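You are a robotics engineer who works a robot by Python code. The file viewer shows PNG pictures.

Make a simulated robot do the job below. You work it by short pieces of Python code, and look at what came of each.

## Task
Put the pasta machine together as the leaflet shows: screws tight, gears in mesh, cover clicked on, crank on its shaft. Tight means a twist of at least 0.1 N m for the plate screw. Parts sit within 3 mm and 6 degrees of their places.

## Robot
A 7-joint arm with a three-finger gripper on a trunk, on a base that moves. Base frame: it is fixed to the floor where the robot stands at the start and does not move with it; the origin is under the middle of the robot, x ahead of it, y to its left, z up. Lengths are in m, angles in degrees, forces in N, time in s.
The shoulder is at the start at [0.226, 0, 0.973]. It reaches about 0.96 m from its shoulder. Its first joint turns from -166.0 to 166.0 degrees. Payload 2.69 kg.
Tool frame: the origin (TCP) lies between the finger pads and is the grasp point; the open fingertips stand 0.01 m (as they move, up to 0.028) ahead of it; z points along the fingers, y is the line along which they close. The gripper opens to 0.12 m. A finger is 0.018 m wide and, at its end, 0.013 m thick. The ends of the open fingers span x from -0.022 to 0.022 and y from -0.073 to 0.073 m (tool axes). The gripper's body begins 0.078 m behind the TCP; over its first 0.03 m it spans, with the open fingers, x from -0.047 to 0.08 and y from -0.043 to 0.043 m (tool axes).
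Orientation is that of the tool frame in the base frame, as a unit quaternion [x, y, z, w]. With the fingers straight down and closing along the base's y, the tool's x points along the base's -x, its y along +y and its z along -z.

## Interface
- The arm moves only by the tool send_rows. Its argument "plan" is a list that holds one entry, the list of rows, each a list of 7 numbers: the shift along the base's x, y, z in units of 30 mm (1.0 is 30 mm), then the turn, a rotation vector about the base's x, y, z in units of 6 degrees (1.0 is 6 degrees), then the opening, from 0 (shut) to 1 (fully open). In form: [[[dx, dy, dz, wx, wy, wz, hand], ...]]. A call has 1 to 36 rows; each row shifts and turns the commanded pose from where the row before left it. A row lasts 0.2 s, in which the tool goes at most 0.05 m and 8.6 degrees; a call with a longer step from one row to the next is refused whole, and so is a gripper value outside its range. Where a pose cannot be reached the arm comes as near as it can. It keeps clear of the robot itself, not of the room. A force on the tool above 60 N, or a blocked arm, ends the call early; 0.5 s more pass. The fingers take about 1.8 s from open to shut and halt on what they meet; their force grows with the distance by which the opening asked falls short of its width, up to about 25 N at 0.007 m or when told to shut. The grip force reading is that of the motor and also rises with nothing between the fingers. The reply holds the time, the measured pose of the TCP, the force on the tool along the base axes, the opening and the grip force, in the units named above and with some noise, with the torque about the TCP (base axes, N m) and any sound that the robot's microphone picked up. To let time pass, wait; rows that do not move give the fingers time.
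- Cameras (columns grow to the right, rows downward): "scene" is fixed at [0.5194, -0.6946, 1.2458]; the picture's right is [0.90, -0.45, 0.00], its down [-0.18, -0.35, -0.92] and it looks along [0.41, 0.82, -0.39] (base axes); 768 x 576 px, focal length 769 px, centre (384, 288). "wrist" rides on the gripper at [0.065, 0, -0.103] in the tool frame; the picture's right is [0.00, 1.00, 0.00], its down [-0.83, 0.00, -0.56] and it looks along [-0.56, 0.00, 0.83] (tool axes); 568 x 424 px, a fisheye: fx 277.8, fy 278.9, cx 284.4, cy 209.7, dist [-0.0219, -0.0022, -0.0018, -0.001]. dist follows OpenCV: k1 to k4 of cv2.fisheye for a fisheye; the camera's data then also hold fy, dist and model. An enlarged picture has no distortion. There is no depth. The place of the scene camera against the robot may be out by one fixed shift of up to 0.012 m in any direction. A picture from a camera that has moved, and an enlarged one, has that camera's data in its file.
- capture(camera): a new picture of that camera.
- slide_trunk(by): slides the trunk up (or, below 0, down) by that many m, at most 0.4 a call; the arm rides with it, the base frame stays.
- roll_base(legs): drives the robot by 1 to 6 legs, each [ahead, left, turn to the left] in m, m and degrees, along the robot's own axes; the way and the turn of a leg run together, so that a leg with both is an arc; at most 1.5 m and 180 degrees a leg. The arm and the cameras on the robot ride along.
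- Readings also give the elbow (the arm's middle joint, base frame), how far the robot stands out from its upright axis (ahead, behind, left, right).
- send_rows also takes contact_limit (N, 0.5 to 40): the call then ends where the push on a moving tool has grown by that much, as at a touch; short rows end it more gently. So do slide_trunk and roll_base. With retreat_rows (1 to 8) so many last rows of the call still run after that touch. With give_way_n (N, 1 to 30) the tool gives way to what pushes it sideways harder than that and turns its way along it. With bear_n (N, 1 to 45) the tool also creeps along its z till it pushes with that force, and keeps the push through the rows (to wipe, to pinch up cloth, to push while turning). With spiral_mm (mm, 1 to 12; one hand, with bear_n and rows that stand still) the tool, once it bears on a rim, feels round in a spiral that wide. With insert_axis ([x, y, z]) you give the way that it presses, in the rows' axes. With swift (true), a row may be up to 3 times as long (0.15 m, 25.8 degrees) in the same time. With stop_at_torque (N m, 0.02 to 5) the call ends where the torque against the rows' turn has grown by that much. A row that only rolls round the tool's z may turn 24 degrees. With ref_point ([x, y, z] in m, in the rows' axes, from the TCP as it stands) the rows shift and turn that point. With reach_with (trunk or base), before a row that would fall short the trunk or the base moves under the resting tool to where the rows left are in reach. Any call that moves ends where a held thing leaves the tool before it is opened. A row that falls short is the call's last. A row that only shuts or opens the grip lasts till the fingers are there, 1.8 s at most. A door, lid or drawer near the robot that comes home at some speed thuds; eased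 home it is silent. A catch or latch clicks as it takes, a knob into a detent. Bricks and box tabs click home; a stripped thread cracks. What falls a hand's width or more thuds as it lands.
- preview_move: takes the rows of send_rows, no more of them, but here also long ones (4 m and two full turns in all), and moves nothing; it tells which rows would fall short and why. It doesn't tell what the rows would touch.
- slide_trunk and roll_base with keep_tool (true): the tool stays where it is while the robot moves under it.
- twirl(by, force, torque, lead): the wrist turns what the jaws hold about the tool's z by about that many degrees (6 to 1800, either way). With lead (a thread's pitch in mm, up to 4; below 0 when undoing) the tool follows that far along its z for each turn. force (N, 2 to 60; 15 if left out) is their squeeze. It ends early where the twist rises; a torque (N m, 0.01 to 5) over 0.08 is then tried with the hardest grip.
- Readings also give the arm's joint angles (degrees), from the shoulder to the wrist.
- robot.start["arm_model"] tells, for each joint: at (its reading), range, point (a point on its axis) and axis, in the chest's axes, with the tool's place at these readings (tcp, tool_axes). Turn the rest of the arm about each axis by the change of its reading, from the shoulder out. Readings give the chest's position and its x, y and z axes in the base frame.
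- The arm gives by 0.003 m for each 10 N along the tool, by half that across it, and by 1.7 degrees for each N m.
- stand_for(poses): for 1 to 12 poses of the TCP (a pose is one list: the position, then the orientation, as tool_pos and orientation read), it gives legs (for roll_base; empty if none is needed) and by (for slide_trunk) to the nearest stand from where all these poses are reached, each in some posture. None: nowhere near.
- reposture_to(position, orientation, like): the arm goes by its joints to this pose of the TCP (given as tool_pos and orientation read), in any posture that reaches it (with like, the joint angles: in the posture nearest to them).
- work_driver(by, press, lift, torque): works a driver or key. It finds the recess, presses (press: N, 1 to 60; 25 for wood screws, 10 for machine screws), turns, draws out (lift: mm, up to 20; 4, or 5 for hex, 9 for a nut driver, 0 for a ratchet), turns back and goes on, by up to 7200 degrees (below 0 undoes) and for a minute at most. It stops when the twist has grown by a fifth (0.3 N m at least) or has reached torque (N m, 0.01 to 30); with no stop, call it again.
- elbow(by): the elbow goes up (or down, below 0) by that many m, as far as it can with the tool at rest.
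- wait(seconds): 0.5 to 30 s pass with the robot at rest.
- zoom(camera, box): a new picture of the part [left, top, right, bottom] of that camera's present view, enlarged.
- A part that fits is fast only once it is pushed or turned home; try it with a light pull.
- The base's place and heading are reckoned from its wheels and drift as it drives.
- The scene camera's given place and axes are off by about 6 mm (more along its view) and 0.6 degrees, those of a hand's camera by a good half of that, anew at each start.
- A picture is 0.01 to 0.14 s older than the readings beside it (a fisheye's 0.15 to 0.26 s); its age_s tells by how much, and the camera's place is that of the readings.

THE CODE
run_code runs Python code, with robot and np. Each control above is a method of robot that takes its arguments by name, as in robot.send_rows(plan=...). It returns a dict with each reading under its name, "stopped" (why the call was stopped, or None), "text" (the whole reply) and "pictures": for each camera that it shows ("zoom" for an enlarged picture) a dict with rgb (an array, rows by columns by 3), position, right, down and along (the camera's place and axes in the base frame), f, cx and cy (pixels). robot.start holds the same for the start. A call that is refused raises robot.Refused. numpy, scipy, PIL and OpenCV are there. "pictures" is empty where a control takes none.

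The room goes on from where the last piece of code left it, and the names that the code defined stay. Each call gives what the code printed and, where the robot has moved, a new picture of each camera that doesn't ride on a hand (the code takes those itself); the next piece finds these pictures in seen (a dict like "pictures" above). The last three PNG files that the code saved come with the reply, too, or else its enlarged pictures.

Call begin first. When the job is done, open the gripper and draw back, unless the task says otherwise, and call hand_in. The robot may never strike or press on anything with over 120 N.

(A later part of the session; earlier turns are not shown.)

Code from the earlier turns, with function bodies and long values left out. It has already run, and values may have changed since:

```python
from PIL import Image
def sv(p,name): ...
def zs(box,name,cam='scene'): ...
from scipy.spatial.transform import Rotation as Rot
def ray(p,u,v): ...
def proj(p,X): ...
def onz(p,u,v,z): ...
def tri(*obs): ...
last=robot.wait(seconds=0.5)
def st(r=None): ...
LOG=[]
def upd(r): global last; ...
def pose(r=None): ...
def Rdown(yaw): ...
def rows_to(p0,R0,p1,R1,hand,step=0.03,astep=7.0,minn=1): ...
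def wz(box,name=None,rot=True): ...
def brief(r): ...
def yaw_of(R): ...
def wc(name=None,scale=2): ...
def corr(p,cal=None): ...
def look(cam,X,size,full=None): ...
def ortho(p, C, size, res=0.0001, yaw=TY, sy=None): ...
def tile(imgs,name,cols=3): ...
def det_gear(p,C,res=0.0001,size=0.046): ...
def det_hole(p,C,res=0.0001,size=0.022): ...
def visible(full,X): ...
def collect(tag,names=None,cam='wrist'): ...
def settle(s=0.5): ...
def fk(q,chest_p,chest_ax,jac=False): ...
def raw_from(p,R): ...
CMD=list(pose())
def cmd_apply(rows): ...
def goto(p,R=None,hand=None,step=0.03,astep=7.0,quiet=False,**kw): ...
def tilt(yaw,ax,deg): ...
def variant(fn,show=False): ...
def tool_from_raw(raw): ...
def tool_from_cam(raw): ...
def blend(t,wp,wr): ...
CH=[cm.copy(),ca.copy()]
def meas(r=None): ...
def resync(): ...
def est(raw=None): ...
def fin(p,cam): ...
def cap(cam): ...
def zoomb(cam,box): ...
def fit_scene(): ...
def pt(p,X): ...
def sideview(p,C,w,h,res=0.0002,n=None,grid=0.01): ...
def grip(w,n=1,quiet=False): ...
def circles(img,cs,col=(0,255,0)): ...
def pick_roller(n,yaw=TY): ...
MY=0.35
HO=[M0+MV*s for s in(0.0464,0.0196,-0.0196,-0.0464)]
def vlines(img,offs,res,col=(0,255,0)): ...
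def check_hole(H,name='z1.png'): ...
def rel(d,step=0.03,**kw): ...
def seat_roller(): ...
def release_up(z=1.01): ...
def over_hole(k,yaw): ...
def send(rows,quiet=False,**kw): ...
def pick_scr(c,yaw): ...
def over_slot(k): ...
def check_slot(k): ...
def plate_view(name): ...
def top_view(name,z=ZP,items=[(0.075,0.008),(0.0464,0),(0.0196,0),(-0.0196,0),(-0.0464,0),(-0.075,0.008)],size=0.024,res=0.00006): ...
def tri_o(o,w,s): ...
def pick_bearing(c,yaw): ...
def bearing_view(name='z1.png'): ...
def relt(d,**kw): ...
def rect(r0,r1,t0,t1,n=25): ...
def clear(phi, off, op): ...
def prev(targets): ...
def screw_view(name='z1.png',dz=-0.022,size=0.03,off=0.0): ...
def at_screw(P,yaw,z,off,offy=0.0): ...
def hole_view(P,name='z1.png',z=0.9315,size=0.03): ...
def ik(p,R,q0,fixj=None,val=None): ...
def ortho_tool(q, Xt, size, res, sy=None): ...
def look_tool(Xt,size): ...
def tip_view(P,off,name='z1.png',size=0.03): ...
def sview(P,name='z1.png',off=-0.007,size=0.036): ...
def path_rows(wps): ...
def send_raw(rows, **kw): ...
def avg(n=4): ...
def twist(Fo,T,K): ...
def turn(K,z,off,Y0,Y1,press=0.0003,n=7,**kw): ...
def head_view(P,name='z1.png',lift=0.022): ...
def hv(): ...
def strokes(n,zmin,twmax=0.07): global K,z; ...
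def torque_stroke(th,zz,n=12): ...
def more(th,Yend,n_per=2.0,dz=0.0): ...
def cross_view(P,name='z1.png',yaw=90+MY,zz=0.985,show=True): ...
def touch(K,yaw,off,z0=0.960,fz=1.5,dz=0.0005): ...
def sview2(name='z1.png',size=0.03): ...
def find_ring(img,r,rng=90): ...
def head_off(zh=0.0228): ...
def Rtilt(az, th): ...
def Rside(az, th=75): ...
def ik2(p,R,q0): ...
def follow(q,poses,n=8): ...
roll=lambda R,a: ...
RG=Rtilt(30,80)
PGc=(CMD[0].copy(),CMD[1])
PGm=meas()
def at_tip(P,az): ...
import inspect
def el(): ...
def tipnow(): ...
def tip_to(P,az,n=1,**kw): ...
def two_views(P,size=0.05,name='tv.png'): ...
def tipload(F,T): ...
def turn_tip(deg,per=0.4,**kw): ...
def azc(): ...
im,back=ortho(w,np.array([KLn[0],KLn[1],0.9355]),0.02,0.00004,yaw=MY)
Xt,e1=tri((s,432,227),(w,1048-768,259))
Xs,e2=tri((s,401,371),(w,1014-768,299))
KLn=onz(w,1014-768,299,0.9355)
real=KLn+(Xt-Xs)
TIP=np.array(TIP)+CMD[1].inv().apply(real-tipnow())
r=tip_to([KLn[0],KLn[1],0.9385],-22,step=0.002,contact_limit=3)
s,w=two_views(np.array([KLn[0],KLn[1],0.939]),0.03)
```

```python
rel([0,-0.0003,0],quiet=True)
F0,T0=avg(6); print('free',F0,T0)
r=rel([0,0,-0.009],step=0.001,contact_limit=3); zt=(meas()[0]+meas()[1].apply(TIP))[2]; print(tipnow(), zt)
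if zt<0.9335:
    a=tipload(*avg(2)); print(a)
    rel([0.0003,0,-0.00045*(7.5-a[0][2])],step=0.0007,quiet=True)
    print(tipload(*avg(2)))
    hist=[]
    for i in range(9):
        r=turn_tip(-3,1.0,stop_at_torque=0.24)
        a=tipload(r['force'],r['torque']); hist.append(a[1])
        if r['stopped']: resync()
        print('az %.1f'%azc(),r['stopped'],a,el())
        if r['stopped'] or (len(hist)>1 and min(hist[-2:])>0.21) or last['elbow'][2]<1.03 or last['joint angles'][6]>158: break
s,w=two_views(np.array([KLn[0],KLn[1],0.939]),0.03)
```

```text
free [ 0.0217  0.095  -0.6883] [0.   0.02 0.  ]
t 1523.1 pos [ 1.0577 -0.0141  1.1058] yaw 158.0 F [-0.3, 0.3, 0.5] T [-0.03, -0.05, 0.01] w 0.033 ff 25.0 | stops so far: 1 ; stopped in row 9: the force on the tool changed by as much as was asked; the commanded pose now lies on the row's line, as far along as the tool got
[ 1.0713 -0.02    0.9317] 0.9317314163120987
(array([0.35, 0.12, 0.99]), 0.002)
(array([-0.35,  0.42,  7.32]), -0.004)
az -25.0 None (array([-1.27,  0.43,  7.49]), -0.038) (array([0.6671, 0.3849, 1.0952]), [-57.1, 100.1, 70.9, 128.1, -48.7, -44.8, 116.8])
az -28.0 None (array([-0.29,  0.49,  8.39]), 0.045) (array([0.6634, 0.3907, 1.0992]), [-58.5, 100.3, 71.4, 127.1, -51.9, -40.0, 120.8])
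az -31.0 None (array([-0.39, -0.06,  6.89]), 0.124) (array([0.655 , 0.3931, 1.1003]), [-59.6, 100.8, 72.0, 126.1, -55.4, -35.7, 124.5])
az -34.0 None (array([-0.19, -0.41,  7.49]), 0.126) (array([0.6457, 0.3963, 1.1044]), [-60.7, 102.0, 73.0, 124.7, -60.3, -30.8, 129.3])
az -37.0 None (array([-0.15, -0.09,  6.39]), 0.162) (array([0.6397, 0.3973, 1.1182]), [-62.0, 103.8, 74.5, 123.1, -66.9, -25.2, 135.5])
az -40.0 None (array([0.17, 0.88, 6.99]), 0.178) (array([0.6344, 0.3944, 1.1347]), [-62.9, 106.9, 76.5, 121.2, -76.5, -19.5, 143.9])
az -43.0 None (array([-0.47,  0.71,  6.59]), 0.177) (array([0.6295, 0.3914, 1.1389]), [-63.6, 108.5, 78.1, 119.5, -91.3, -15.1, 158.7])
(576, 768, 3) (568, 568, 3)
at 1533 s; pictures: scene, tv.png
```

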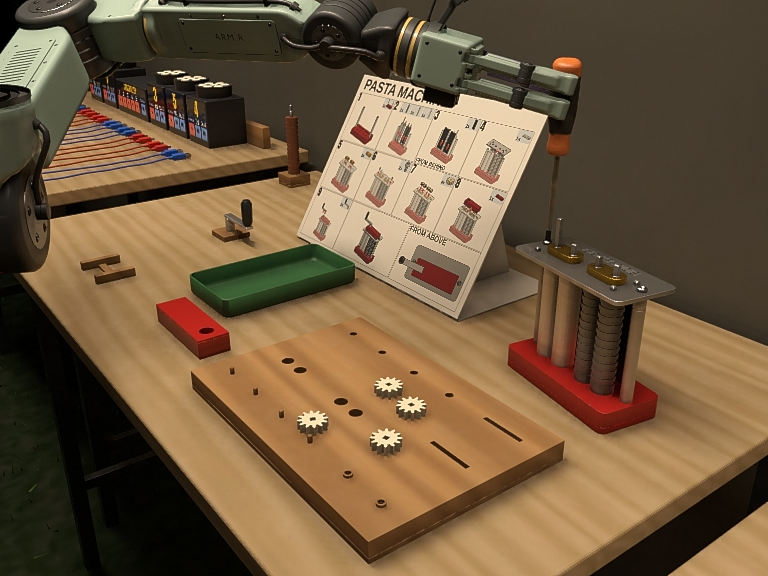

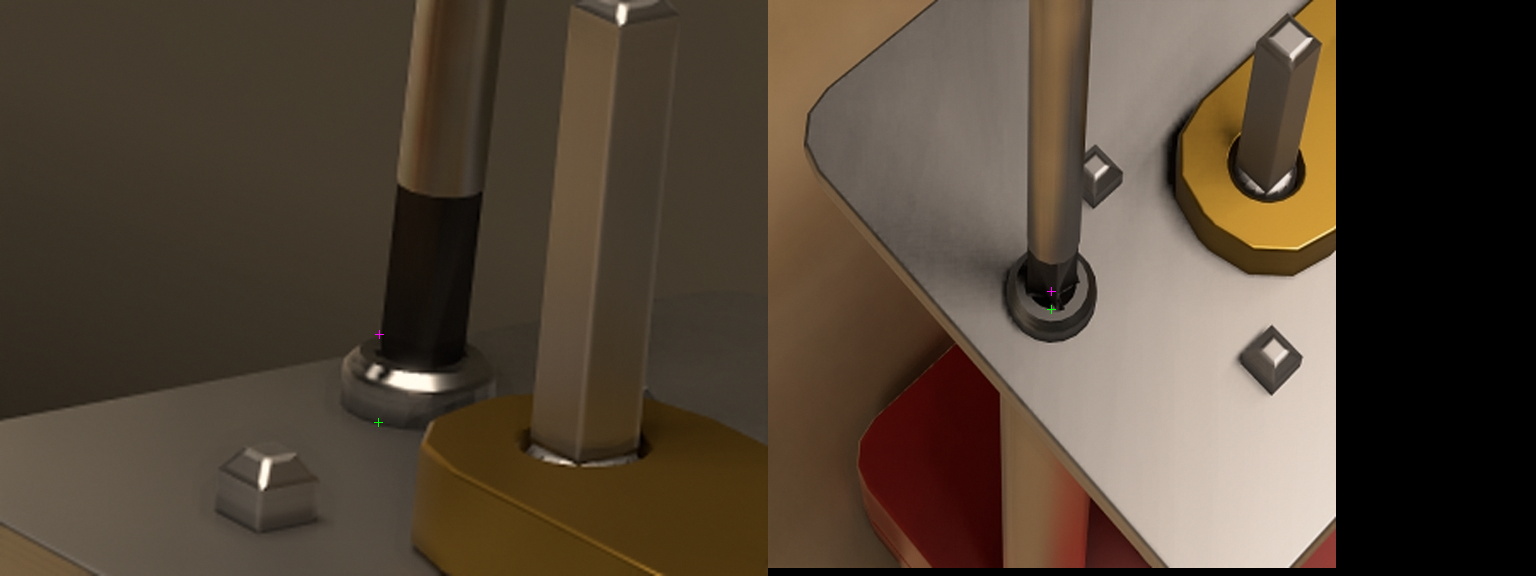

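```python
turn_tip(3,1.0)
rel([0,0,0.008],step=0.002,quiet=True)
Fb,Tb=avg(4); print('free',Fb,Tb,'was',F0,T0)
rel([0,0,0.018],step=0.01,quiet=True); resync()
w=look('wrist',np.array([KLn[0],KLn[1],0.936]),0.03)
im,back=ortho(w,np.array([KLn[0],KLn[1],0.9355]),0.02,0.00004,yaw=MY); Image.fromarray(im).save('o.png')
for P,az in (([1.071,-0.02,0.985],-32),([1.071,-0.02,1.005],-25),([1.03,-0.03,1.005],-22)):
    r=tip_to(P,az,step=0.02); print(az,el(),r['stopped'],r['force'])
    if r['stopped'] or 'lean' in r['text'] or last['elbow'][2]<1.03: break
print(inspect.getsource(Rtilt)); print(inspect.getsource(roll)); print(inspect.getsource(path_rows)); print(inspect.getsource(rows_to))
print(PGc,PGm,RG.as_quat()); 
for L in LOG:
    if 1330<L['time_s']<1388: print(L['time_s'],L['tool_pos'],L['orientation'],L['joint angles'],L['elbow'],L['grip_width'])
```

```text
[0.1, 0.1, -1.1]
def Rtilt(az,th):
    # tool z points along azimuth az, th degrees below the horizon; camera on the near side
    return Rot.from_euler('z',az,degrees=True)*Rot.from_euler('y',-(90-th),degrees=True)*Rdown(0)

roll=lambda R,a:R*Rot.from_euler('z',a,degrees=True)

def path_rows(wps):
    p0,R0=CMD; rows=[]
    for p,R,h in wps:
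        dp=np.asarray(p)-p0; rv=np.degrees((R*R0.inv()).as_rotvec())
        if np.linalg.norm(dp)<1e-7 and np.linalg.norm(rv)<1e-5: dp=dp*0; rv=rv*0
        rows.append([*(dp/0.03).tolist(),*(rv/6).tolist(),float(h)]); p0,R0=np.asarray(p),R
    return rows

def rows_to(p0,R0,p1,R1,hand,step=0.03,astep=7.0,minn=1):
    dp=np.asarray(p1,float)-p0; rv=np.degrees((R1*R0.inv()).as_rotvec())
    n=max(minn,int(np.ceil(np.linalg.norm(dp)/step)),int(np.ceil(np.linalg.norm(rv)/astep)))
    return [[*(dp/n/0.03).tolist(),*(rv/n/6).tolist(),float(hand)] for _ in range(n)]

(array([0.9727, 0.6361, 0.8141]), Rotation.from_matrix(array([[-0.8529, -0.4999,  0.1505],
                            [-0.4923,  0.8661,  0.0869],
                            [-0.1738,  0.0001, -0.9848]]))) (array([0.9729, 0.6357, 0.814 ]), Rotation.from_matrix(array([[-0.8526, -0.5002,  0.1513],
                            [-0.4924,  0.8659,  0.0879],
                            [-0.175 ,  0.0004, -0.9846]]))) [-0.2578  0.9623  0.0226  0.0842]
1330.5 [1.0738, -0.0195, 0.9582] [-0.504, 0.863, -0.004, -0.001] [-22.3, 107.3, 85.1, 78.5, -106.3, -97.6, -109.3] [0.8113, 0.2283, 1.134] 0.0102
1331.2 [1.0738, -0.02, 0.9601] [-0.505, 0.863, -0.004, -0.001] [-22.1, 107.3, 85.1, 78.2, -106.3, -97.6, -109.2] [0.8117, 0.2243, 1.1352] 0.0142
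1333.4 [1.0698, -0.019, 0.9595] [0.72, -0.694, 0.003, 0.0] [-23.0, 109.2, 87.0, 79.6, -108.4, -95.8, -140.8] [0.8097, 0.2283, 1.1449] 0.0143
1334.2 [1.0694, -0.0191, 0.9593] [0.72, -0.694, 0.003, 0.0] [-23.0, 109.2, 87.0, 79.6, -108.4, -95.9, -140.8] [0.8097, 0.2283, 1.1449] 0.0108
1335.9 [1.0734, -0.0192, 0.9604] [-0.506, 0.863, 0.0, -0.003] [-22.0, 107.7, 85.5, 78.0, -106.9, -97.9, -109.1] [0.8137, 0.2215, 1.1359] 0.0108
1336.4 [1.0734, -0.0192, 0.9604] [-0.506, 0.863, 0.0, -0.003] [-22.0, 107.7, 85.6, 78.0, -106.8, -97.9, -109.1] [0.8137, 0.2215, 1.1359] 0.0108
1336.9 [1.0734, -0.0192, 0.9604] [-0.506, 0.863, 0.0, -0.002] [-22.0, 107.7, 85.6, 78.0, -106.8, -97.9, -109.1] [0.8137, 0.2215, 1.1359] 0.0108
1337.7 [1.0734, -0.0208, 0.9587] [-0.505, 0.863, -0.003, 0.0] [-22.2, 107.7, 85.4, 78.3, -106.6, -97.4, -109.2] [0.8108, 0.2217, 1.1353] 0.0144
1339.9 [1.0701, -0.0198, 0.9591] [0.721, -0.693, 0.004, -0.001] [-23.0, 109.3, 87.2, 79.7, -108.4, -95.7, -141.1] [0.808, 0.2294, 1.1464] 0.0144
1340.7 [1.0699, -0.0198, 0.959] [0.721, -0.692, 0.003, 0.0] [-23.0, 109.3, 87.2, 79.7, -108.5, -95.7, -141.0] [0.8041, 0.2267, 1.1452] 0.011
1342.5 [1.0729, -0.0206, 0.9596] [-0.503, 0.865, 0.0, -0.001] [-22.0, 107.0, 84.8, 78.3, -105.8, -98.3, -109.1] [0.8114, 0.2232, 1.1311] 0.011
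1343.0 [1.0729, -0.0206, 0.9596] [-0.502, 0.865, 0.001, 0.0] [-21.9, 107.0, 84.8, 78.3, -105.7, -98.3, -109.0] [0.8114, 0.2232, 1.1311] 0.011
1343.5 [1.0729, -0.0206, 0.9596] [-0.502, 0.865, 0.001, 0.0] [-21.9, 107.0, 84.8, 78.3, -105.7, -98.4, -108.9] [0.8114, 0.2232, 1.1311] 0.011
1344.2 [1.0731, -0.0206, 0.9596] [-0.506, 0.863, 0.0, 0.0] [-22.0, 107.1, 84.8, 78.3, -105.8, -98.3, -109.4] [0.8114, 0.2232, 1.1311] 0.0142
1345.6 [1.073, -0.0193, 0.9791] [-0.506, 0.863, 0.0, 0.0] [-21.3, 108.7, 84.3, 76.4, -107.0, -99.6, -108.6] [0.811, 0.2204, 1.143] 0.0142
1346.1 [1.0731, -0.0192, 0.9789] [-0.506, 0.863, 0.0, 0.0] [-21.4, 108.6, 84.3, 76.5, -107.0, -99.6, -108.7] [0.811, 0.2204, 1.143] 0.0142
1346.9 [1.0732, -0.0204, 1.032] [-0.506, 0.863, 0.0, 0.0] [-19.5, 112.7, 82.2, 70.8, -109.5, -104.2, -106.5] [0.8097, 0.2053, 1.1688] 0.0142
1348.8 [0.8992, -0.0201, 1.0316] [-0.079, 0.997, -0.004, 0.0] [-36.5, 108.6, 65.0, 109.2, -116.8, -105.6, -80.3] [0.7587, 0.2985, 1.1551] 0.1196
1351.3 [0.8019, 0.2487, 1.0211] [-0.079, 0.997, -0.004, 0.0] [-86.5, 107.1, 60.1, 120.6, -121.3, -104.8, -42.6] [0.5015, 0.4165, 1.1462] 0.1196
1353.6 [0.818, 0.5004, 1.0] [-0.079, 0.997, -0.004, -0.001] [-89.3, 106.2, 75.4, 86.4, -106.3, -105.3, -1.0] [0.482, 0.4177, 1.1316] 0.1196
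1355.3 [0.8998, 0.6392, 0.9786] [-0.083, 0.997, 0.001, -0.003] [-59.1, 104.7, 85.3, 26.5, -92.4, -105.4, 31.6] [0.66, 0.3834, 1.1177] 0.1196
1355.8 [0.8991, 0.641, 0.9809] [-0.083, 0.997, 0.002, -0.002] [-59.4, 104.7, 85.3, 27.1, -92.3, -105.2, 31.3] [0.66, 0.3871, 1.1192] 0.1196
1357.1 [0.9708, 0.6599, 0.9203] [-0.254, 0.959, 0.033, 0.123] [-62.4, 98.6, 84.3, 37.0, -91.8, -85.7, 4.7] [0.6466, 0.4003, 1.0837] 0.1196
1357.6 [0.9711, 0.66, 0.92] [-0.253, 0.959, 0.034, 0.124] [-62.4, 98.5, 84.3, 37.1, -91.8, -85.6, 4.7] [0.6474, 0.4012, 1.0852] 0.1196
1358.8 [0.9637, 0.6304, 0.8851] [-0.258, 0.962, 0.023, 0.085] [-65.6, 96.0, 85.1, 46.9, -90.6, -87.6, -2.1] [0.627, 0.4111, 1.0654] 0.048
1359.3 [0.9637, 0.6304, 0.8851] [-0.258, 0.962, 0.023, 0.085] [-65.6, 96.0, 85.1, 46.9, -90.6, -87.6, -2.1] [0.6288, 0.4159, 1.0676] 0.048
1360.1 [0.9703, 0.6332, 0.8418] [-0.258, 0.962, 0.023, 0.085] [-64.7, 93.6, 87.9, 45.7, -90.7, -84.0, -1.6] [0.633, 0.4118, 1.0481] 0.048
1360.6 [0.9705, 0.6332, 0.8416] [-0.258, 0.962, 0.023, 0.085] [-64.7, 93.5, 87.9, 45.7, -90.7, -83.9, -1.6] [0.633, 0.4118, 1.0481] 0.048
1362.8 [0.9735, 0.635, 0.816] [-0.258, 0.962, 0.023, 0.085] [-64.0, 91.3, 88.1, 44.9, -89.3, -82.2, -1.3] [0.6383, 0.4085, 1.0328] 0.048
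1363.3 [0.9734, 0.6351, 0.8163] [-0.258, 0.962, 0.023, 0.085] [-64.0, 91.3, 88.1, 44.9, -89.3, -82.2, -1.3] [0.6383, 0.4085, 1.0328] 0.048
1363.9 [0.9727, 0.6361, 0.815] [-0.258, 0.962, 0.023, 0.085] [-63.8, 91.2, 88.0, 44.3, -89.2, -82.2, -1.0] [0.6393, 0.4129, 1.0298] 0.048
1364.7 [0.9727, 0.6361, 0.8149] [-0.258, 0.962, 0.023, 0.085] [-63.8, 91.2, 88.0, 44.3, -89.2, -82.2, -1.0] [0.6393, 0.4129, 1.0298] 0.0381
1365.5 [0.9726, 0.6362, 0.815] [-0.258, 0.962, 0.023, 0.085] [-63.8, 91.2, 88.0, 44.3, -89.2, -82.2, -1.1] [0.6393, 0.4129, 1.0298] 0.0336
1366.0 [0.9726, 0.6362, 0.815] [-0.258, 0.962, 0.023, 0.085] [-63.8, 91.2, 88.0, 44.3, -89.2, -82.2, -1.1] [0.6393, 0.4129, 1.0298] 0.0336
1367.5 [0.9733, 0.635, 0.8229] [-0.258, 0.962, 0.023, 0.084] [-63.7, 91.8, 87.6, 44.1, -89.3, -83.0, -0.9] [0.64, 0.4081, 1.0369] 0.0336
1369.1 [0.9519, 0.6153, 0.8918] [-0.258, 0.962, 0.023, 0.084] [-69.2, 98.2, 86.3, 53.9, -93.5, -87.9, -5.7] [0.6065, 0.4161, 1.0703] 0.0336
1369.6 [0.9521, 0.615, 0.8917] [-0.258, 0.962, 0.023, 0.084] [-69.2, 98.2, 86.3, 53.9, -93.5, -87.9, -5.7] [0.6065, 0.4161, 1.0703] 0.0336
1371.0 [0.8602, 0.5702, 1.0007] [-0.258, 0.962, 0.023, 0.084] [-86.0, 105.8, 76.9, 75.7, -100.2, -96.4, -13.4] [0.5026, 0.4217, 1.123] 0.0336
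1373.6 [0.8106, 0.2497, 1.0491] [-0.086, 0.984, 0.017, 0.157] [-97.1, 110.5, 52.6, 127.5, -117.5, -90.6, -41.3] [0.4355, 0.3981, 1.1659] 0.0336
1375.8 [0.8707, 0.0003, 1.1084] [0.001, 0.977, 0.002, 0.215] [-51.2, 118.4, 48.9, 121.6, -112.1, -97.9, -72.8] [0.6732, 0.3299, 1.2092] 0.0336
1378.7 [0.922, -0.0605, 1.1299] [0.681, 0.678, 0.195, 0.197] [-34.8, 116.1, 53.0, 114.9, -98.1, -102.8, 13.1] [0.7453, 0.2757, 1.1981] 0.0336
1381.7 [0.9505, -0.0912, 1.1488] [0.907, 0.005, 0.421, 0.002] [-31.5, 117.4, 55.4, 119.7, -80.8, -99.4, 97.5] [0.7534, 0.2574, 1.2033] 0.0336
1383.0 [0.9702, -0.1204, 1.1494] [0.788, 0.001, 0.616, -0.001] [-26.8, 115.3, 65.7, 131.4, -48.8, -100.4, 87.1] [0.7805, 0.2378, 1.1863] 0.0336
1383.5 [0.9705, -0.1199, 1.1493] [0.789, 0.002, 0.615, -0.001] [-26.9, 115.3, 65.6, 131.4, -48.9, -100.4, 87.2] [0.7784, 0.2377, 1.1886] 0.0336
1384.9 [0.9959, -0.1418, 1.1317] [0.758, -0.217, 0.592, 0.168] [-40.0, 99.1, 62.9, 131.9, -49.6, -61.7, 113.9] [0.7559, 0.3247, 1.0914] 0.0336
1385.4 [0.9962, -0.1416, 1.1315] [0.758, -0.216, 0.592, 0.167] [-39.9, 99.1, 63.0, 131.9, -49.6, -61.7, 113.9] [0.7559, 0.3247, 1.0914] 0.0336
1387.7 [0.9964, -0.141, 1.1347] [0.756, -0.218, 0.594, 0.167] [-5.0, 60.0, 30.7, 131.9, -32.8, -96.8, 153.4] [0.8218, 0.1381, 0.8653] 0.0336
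at 1541 s; pictures: scene, o.png
```

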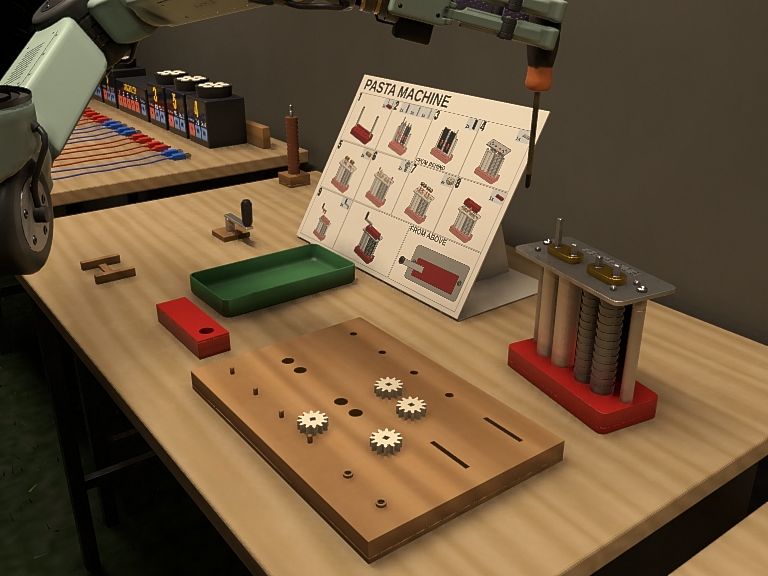

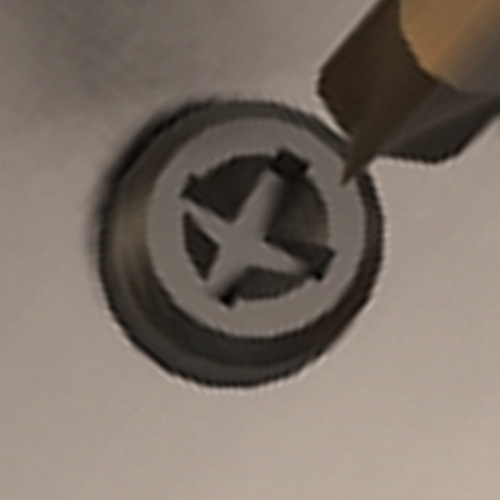

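```python
from scipy.spatial.transform import Slerp
def safe_way(wps,seg=0.06,aseg=22,zmin=1.0,verbose=True):
    for p,R in wps:
        R=Rdown(R) if np.isscalar(R) else R
        p0,R0=CMD[0].copy(),CMD[1]; p=np.array(p,float)
        rv=(R*R0.inv()).as_rotvec()
        n=max(1,int(np.ceil(np.linalg.norm(p-p0)/seg)),int(np.ceil(np.degrees(np.linalg.norm(rv))/aseg)))
        for t in np.linspace(0,1,n+1)[1:]:
            r=goto(p0+(p-p0)*t,Rot.from_rotvec(rv*t)*R0,quiet=True)
            if r['stopped'] or 'lean' in r['text'] or 'short' in r['text'] or last['elbow'][2]<zmin:
                print('HALT',r['text']); return False
        if verbose: print(CMD[0],el(),'tip',tipnow().round(3))
    return True
ok=safe_way([([0.95,-0.06,1.17],roll(Rtilt(-15,40),179)),([0.92,-0.06,1.13],roll(Rtilt(-5,58),90)),([0.87,0,1.11],Rtilt(0,65))])
```

```text
[ 0.95   -0.0599  1.17  ] (array([0.7186, 0.3157, 1.1857]), [-42.8, 113.2, 49.3, 120.5, -87.1, -86.5, 116.4]) tip [ 0.888 -0.046  1.007]
[ 0.92   -0.06    1.1299] (array([0.7416, 0.2831, 1.1948]), [-35.3, 115.1, 52.8, 115.1, -98.3, -100.6, 17.8]) tip [ 0.935 -0.228  1.083]
[0.87   0.     1.1101] (array([0.6806, 0.3261, 1.2056]), [-49.1, 117.1, 49.3, 121.1, -111.0, -99.2, -73.8]) tip [ 1.044 -0.     1.13 ]
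at 1553 s; pictures: scene
```

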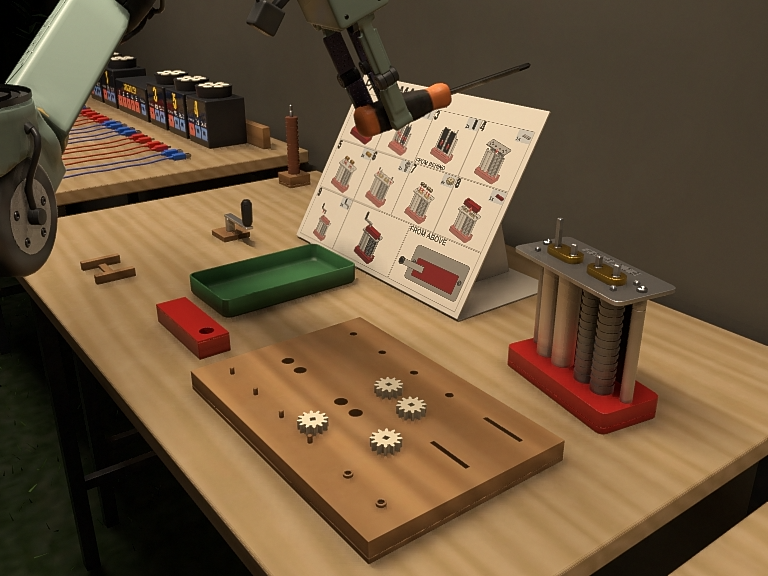

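```python
off=np.array([-0.001,0.005,0])
ok=safe_way([([0.81,0.25,1.05],Rtilt(10,72)),([0.86,0.57,1.0],RG),(np.array([0.952,0.615,0.892])+off,RG),(np.array([0.9726,0.6362,0.835])+off,RG)],seg=0.09)
settle(); wc('w.png')
```

```text
[0.81   0.25   1.0499] (array([0.4643, 0.4206, 1.1286]), [-90.6, 103.1, 50.8, 127.7, -112.8, -98.0, -45.6]) tip [0.982 0.28  1.048]
[0.86 0.57 1.  ] (array([0.5066, 0.4303, 1.1073]), [-84.5, 101.9, 72.6, 76.1, -95.2, -99.7, -14.3]) tip [1.01  0.656 0.974]
[0.951  0.62   0.8921] (array([0.605 , 0.4227, 1.0583]), [-68.3, 95.5, 80.8, 53.3, -87.8, -90.5, -5.4]) tip [1.101 0.706 0.866]
[0.9716 0.6411 0.835 ] (array([0.6444, 0.4085, 1.034 ]), [-62.3, 93.1, 85.4, 41.8, -88.6, -85.1, 0.2]) tip [1.121 0.727 0.809]
at 1563 s; pictures: scene, w.png
```

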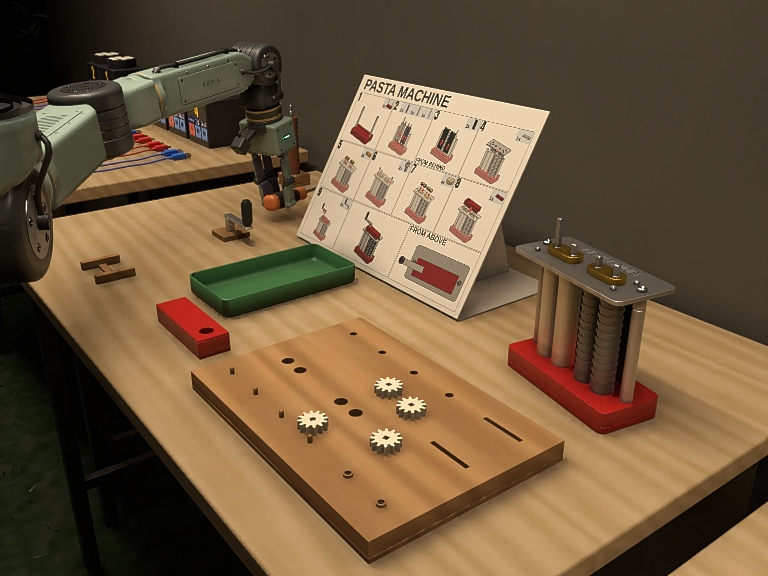

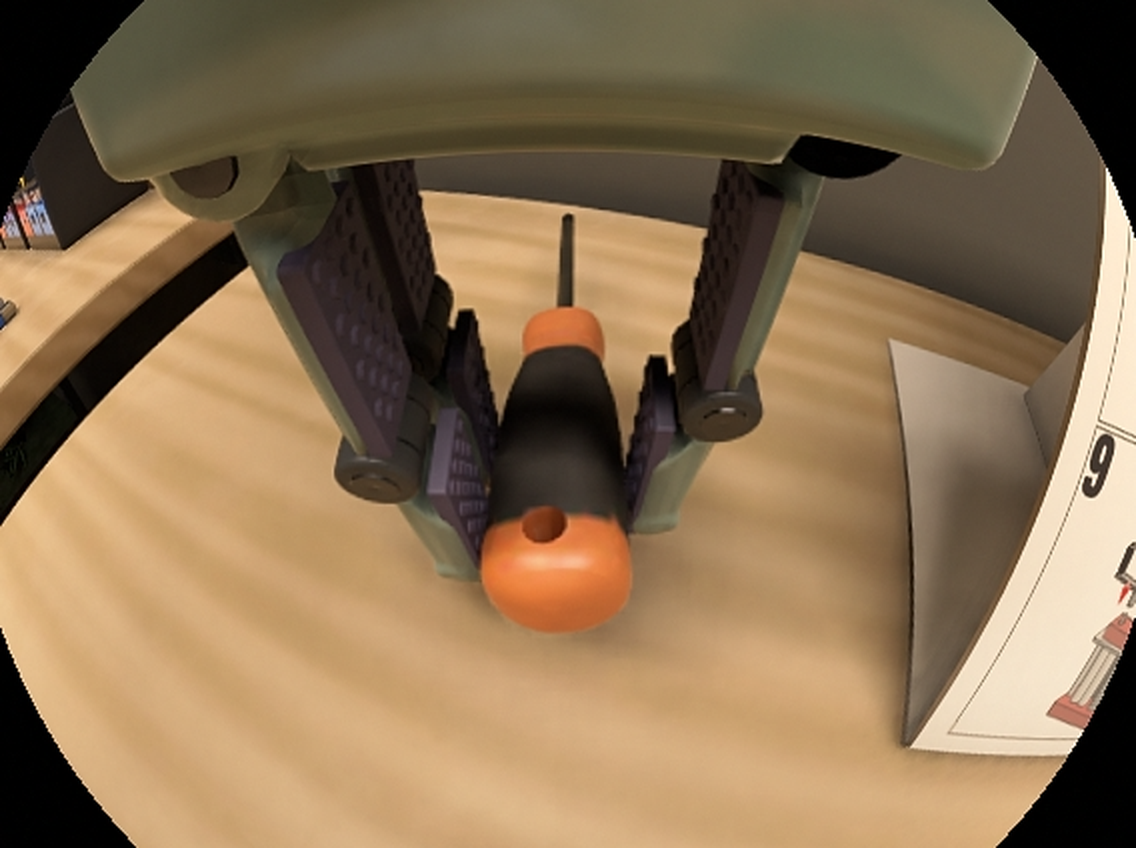

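```python
r=rel([0,0,-0.014],step=0.005,contact_limit=3)
r=rel([0,0,-0.010],step=0.001,contact_limit=3)
print(avg(2), CMD[0])
if r['stopped']:
    grip(0.040,3); grip(0.048,3); settle()
    a=cap('wrist'); upd(robot.wait(seconds=1.5)); b=cap('wrist')
    tile([a['rgb'][::-1,::-1],b['rgb'][::-1,::-1]],'w.png',2); brief(last)
```

```text
t 1564.5 pos [0.972  0.6402 0.8199] yaw 29.8 F [0.1, 0.4, -1.2] T [-0.03, 0.06, 0.03] w 0.033 ff 24.6 | stops so far: 1
t 1567.2 pos [0.9723 0.6394 0.8142] yaw 29.8 F [-0.6, 0.9, 0.7] T [0.01, 0.01, -0.02] w 0.033 ff 24.5 | stops so far: 1 ; stopped in row 11: the force on the tool changed by as much as was asked; the commanded pose now lies on the row's line, as far along as the tool got
(array([0.12, 0.46, 0.23]), array([-0.015,  0.06 , -0.01 ])) [0.9716 0.6411 0.8143]
t 1569.2 pos [0.9723 0.6393 0.8142] yaw 29.8 F [0.0, 0.7, 0.9] T [-0.01, -0.04, -0.01] w 0.0404 ff 0.1 | mean force: [0.17, 0.06, -0.28] ; stops so far: 1
t 1570.2 pos [0.9723 0.6393 0.8142] yaw 29.8 F [0.4, 0.3, -1.2] T [0.01, 0.01, 0.01] w 0.0482 ff 0.0 | mean force: [-0.04, 0.04, -0.03] ; stops so far: 1
t 1572.2 pos [0.9723 0.6393 0.8142] yaw 29.8 F [-0.1, 0.0, -0.4] T [-0.01, 0.01, -0.02] w 0.0482 ff 0.0 | mean force: [0.05, -0.32, -0.15] ; stops so far: 1
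at 1572 s; pictures: scene, w.png
```

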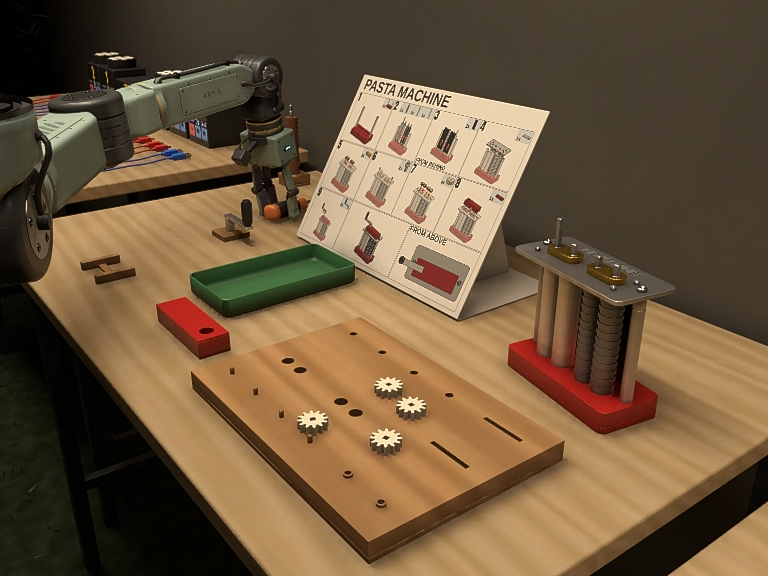

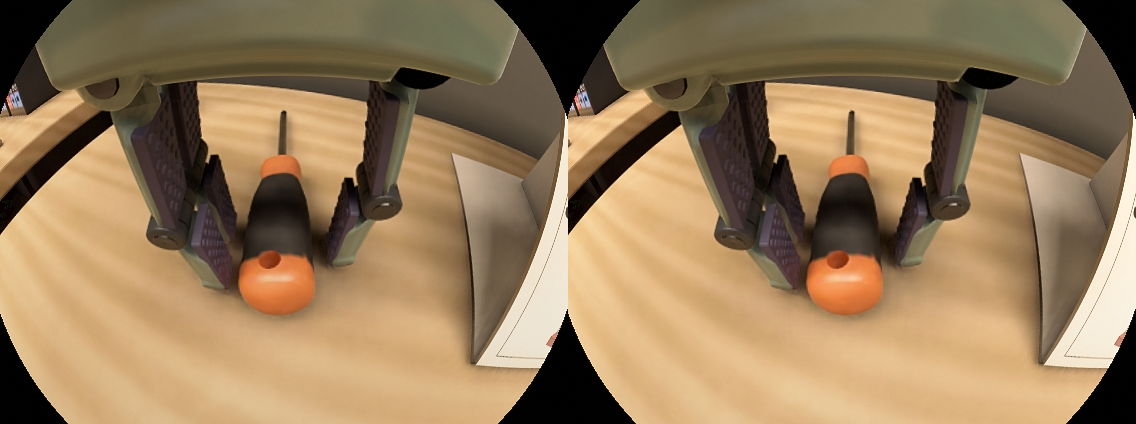

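```python
rel([-0.005,-0.003,0.04],step=0.015,quiet=True)
ok=safe_way([([0.94,0.62,0.93],RG),([0.87,0.59,0.97],Rdown(9.5))],seg=0.09)
grip(0.09,4); settle()
full=cap('wrist'); Ck=np.array([0.85,0.585,0.83])
c1=look('wrist',Ck,0.14,full); sv(c1,'c1.png'); wc('w.png')
sc=look('scene',Ck,0.12); sv(sc,'c2.png')
```

```text
[0.9401 0.62   0.9298] (array([0.6003, 0.4149, 1.0815]), [-69.3, 100.7, 83.0, 52.7, -93.5, -91.7, -4.7]) tip [1.09  0.706 0.904]
[0.8699 0.5899 0.9702] (array([0.5644, 0.4207, 1.1113]), [-75.5, 104.4, 81.8, 60.3, -98.5, -103.9, 13.3]) tip [1.033 0.617 0.915]
t 1577.7 pos [0.871  0.5895 0.9684] yaw 9.5 F [-0.9, 0.3, -0.7] T [0.04, -0.02, 0.02] w 0.0905 ff 0.0 | mean force: [-0.02, -0.13, 0.0] ; stops so far: 1
at 1578 s; pictures: scene, c1.png, w.png, c2.png
```

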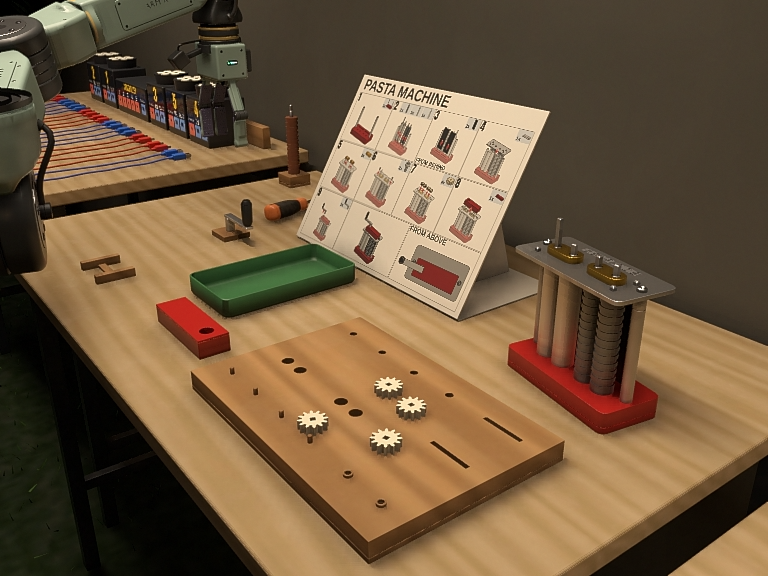

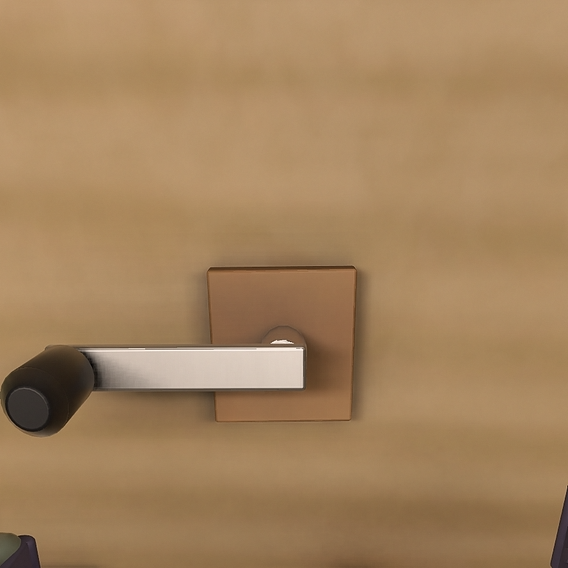

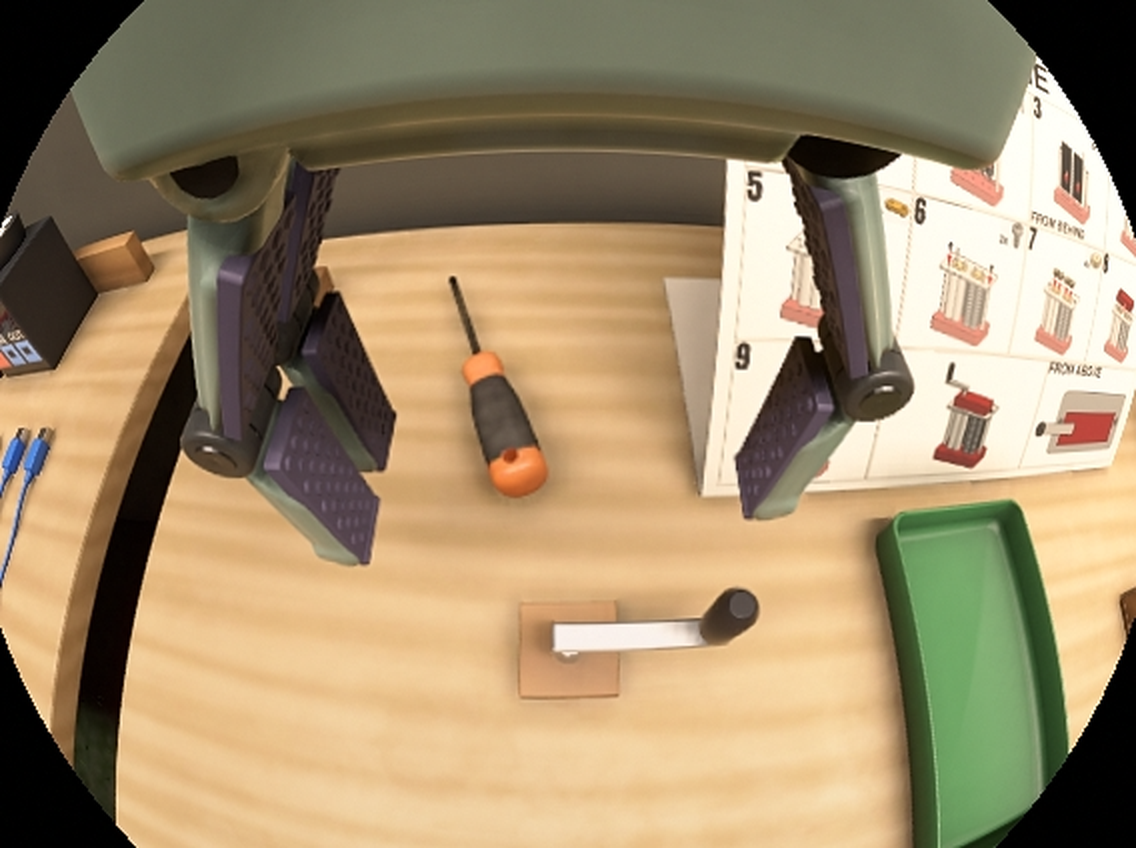

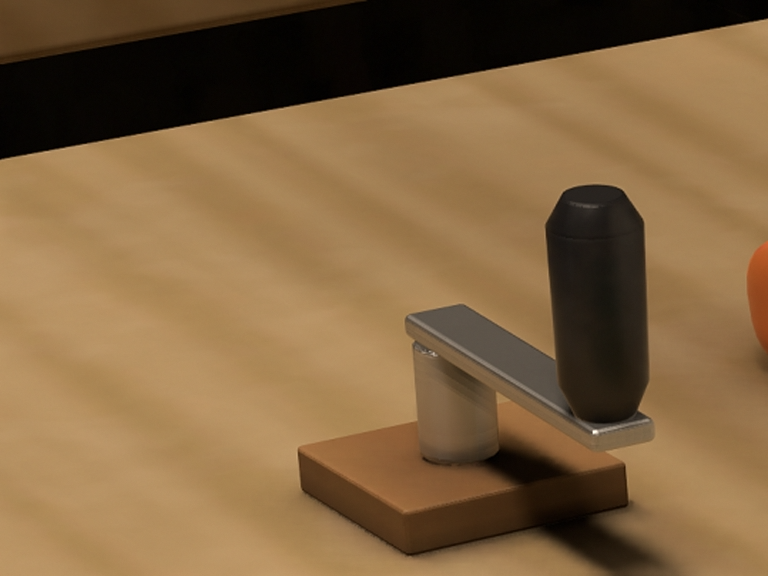

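```python
a=zoomb('scene',[395,165,505,248]); b=zoomb('scene',[300,195,400,270]); c=zoomb('scene',[385,225,485,300])
sv(a,'l1.png'); sv(b,'l2.png'); sv(c,'l3.png')
```

```text
at 1578 s; pictures: l1.png, l2.png, l3.png
```

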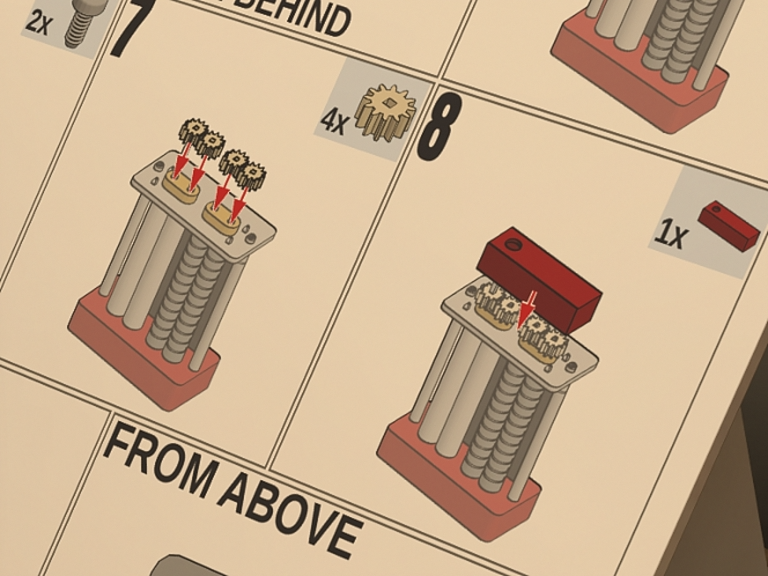

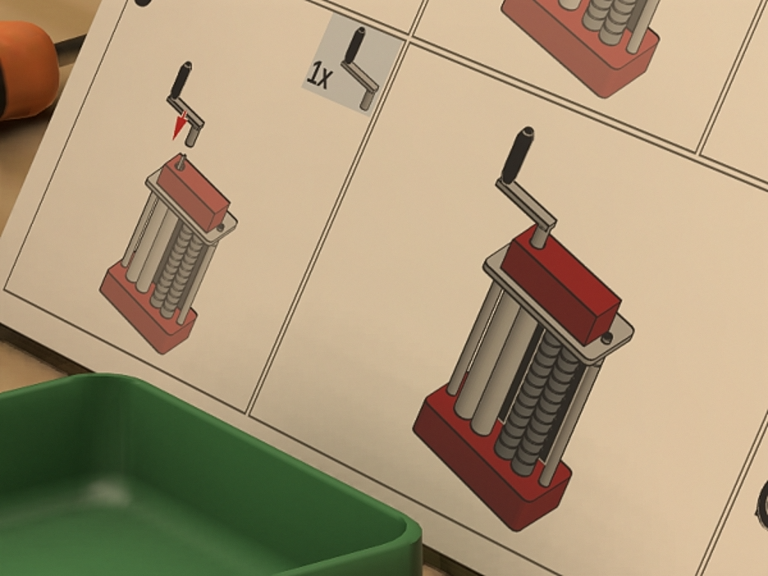

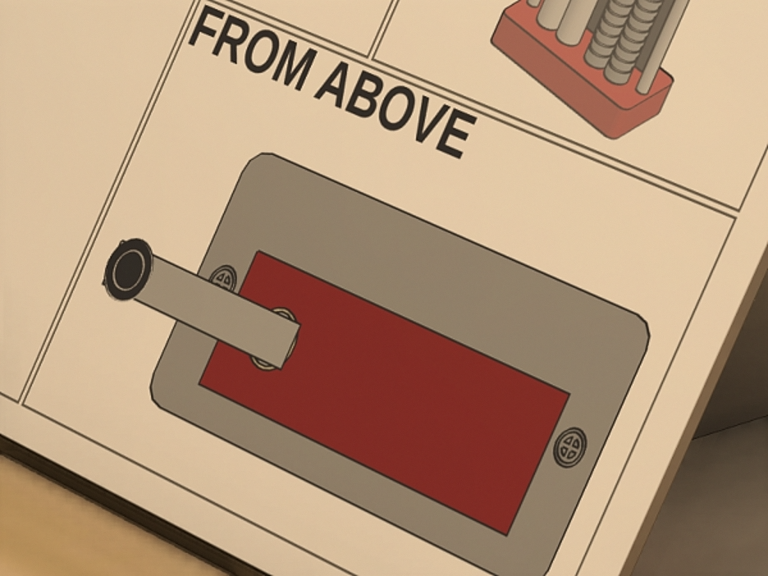

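```python
ok=safe_way([([0.82,0.5,1.0],9.5),([0.80,0.25,1.02],9.5),([0.9,-0.02,1.03],-30),([1.063,-0.115,1.02],-89.65)],seg=0.1,aseg=30)
settle()
OFF=np.array([0.0013,0.0063,0])
ZS=[0.972,0.951,0.951,0.951]
def shaft_views(H,size=0.014,res=0.00003):
    full=cap('wrist'); out=[]
    for h,z in zip(H,ZS):
        X=np.array([h[0],h[1],z]); q=look('wrist',X,0.02,full); out.append((q,)+ortho(q,X,size,res,yaw=0))
    return out
H=[np.array(h)+OFF for h in HO]; print(H)
V1=shaft_views(H); tile([v[1] for v in V1],'s.png',4); wc('w.png')
```

```text
[0.82 0.5  1.  ] (array([0.4844, 0.423 , 1.1256]), [-88.4, 105.3, 73.9, 86.9, -104.7, -106.1, -2.6]) tip [0.983 0.527 0.944]
[0.8    0.25   1.0201] (array([0.4873, 0.4098, 1.1666]), [-87.5, 111.3, 61.8, 120.4, -122.9, -101.3, -41.5]) tip [0.963 0.277 0.964]
[ 0.9  -0.02  1.03] (array([0.7461, 0.2933, 1.176 ]), [-37.3, 113.7, 68.5, 107.9, -119.9, -101.5, -38.3]) tip [ 1.043 -0.103  0.974]
[ 1.063  -0.115   1.0199] (array([0.8358, 0.1394, 1.1381]), [-6.5, 108.2, 78.7, 66.4, -102.7, -107.6, 35.7]) tip [ 1.064 -0.281  0.964]
[array([ 1.063 , -0.0479,  0.806 ]), array([ 1.0631, -0.0747,  0.806 ]), array([ 1.0634, -0.1139,  0.806 ]), array([ 1.0635, -0.1407,  0.806 ])]
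at 1591 s; pictures: scene, s.png, w.png
```

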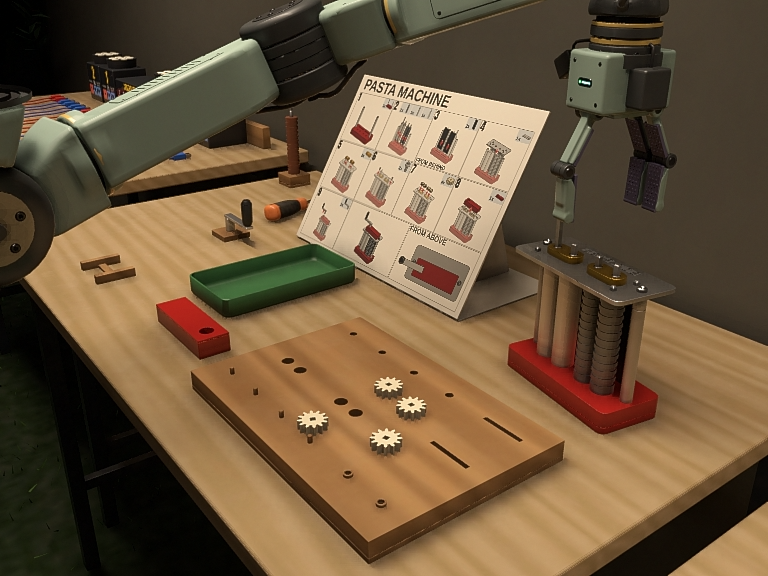

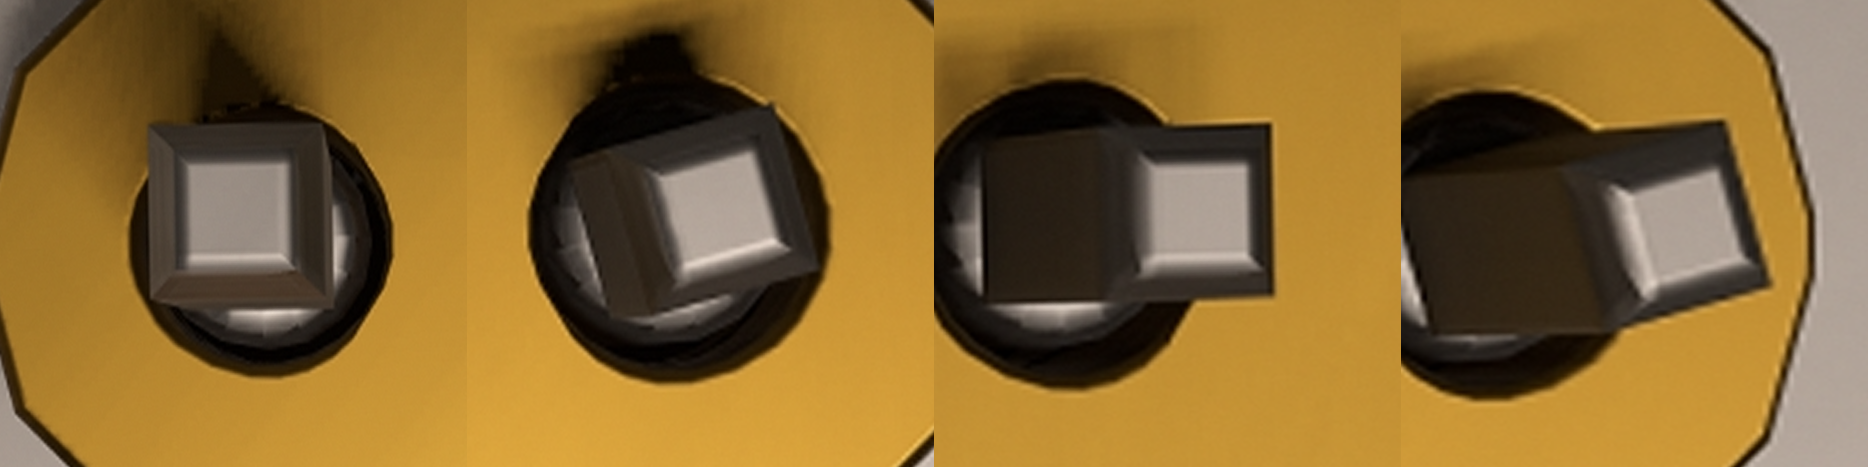

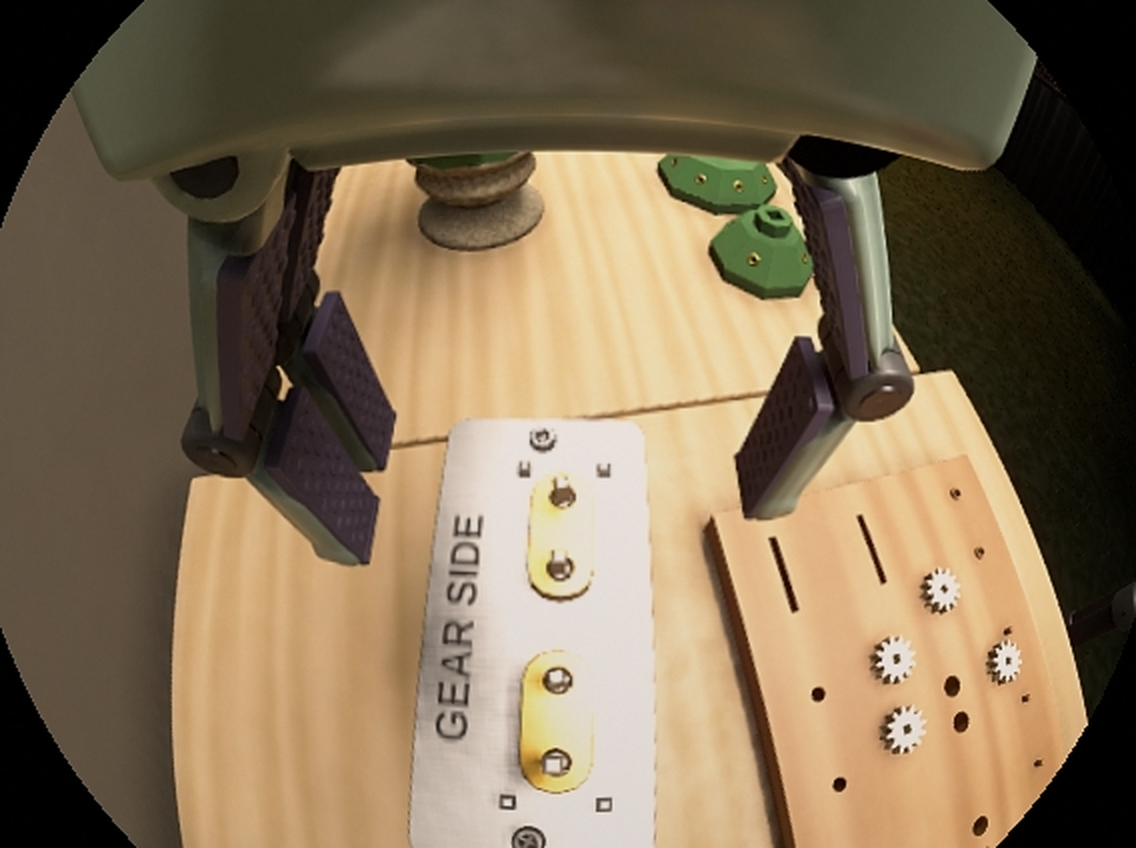

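```python
goto([1.063,-0.19,1.02],-89.65,quiet=True); settle()
V2=shaft_views(H); tile([v[1] for v in V2],'s.png',4)
```

```text
Traceback (most recent call last):
  File "code137", line 2, in <module>
    V2=shaft_views(H); tile([v[1] for v in V2],'s.png',4)
  File "code136", line 8, in shaft_views
    X=np.array([h[0],h[1],z]); q=look('wrist',X,0.02,full); out.append((q,)+ortho(q,X,size,res,yaw=0))
                                 ~~~~^^^^^^^^^^^^^^^^^^^^^
  File "code11", line 23, in look
    return zoomb(cam,box)
  File "code20", line 41, in zoomb
    def zoomb(cam,box): return fin(robot.zoom(camera=cam,box=[float(b) for b in box])['pictures']['zoom'],cam)
                                   ~~~~~~~~~~^^^^^^^^^^^^^^^^^^^^^^^^^^^^^^^^^^^^^^^^
Refused: -62.17820088346822 is not a number from 0 to 424
at 1592 s; pictures: scene
```

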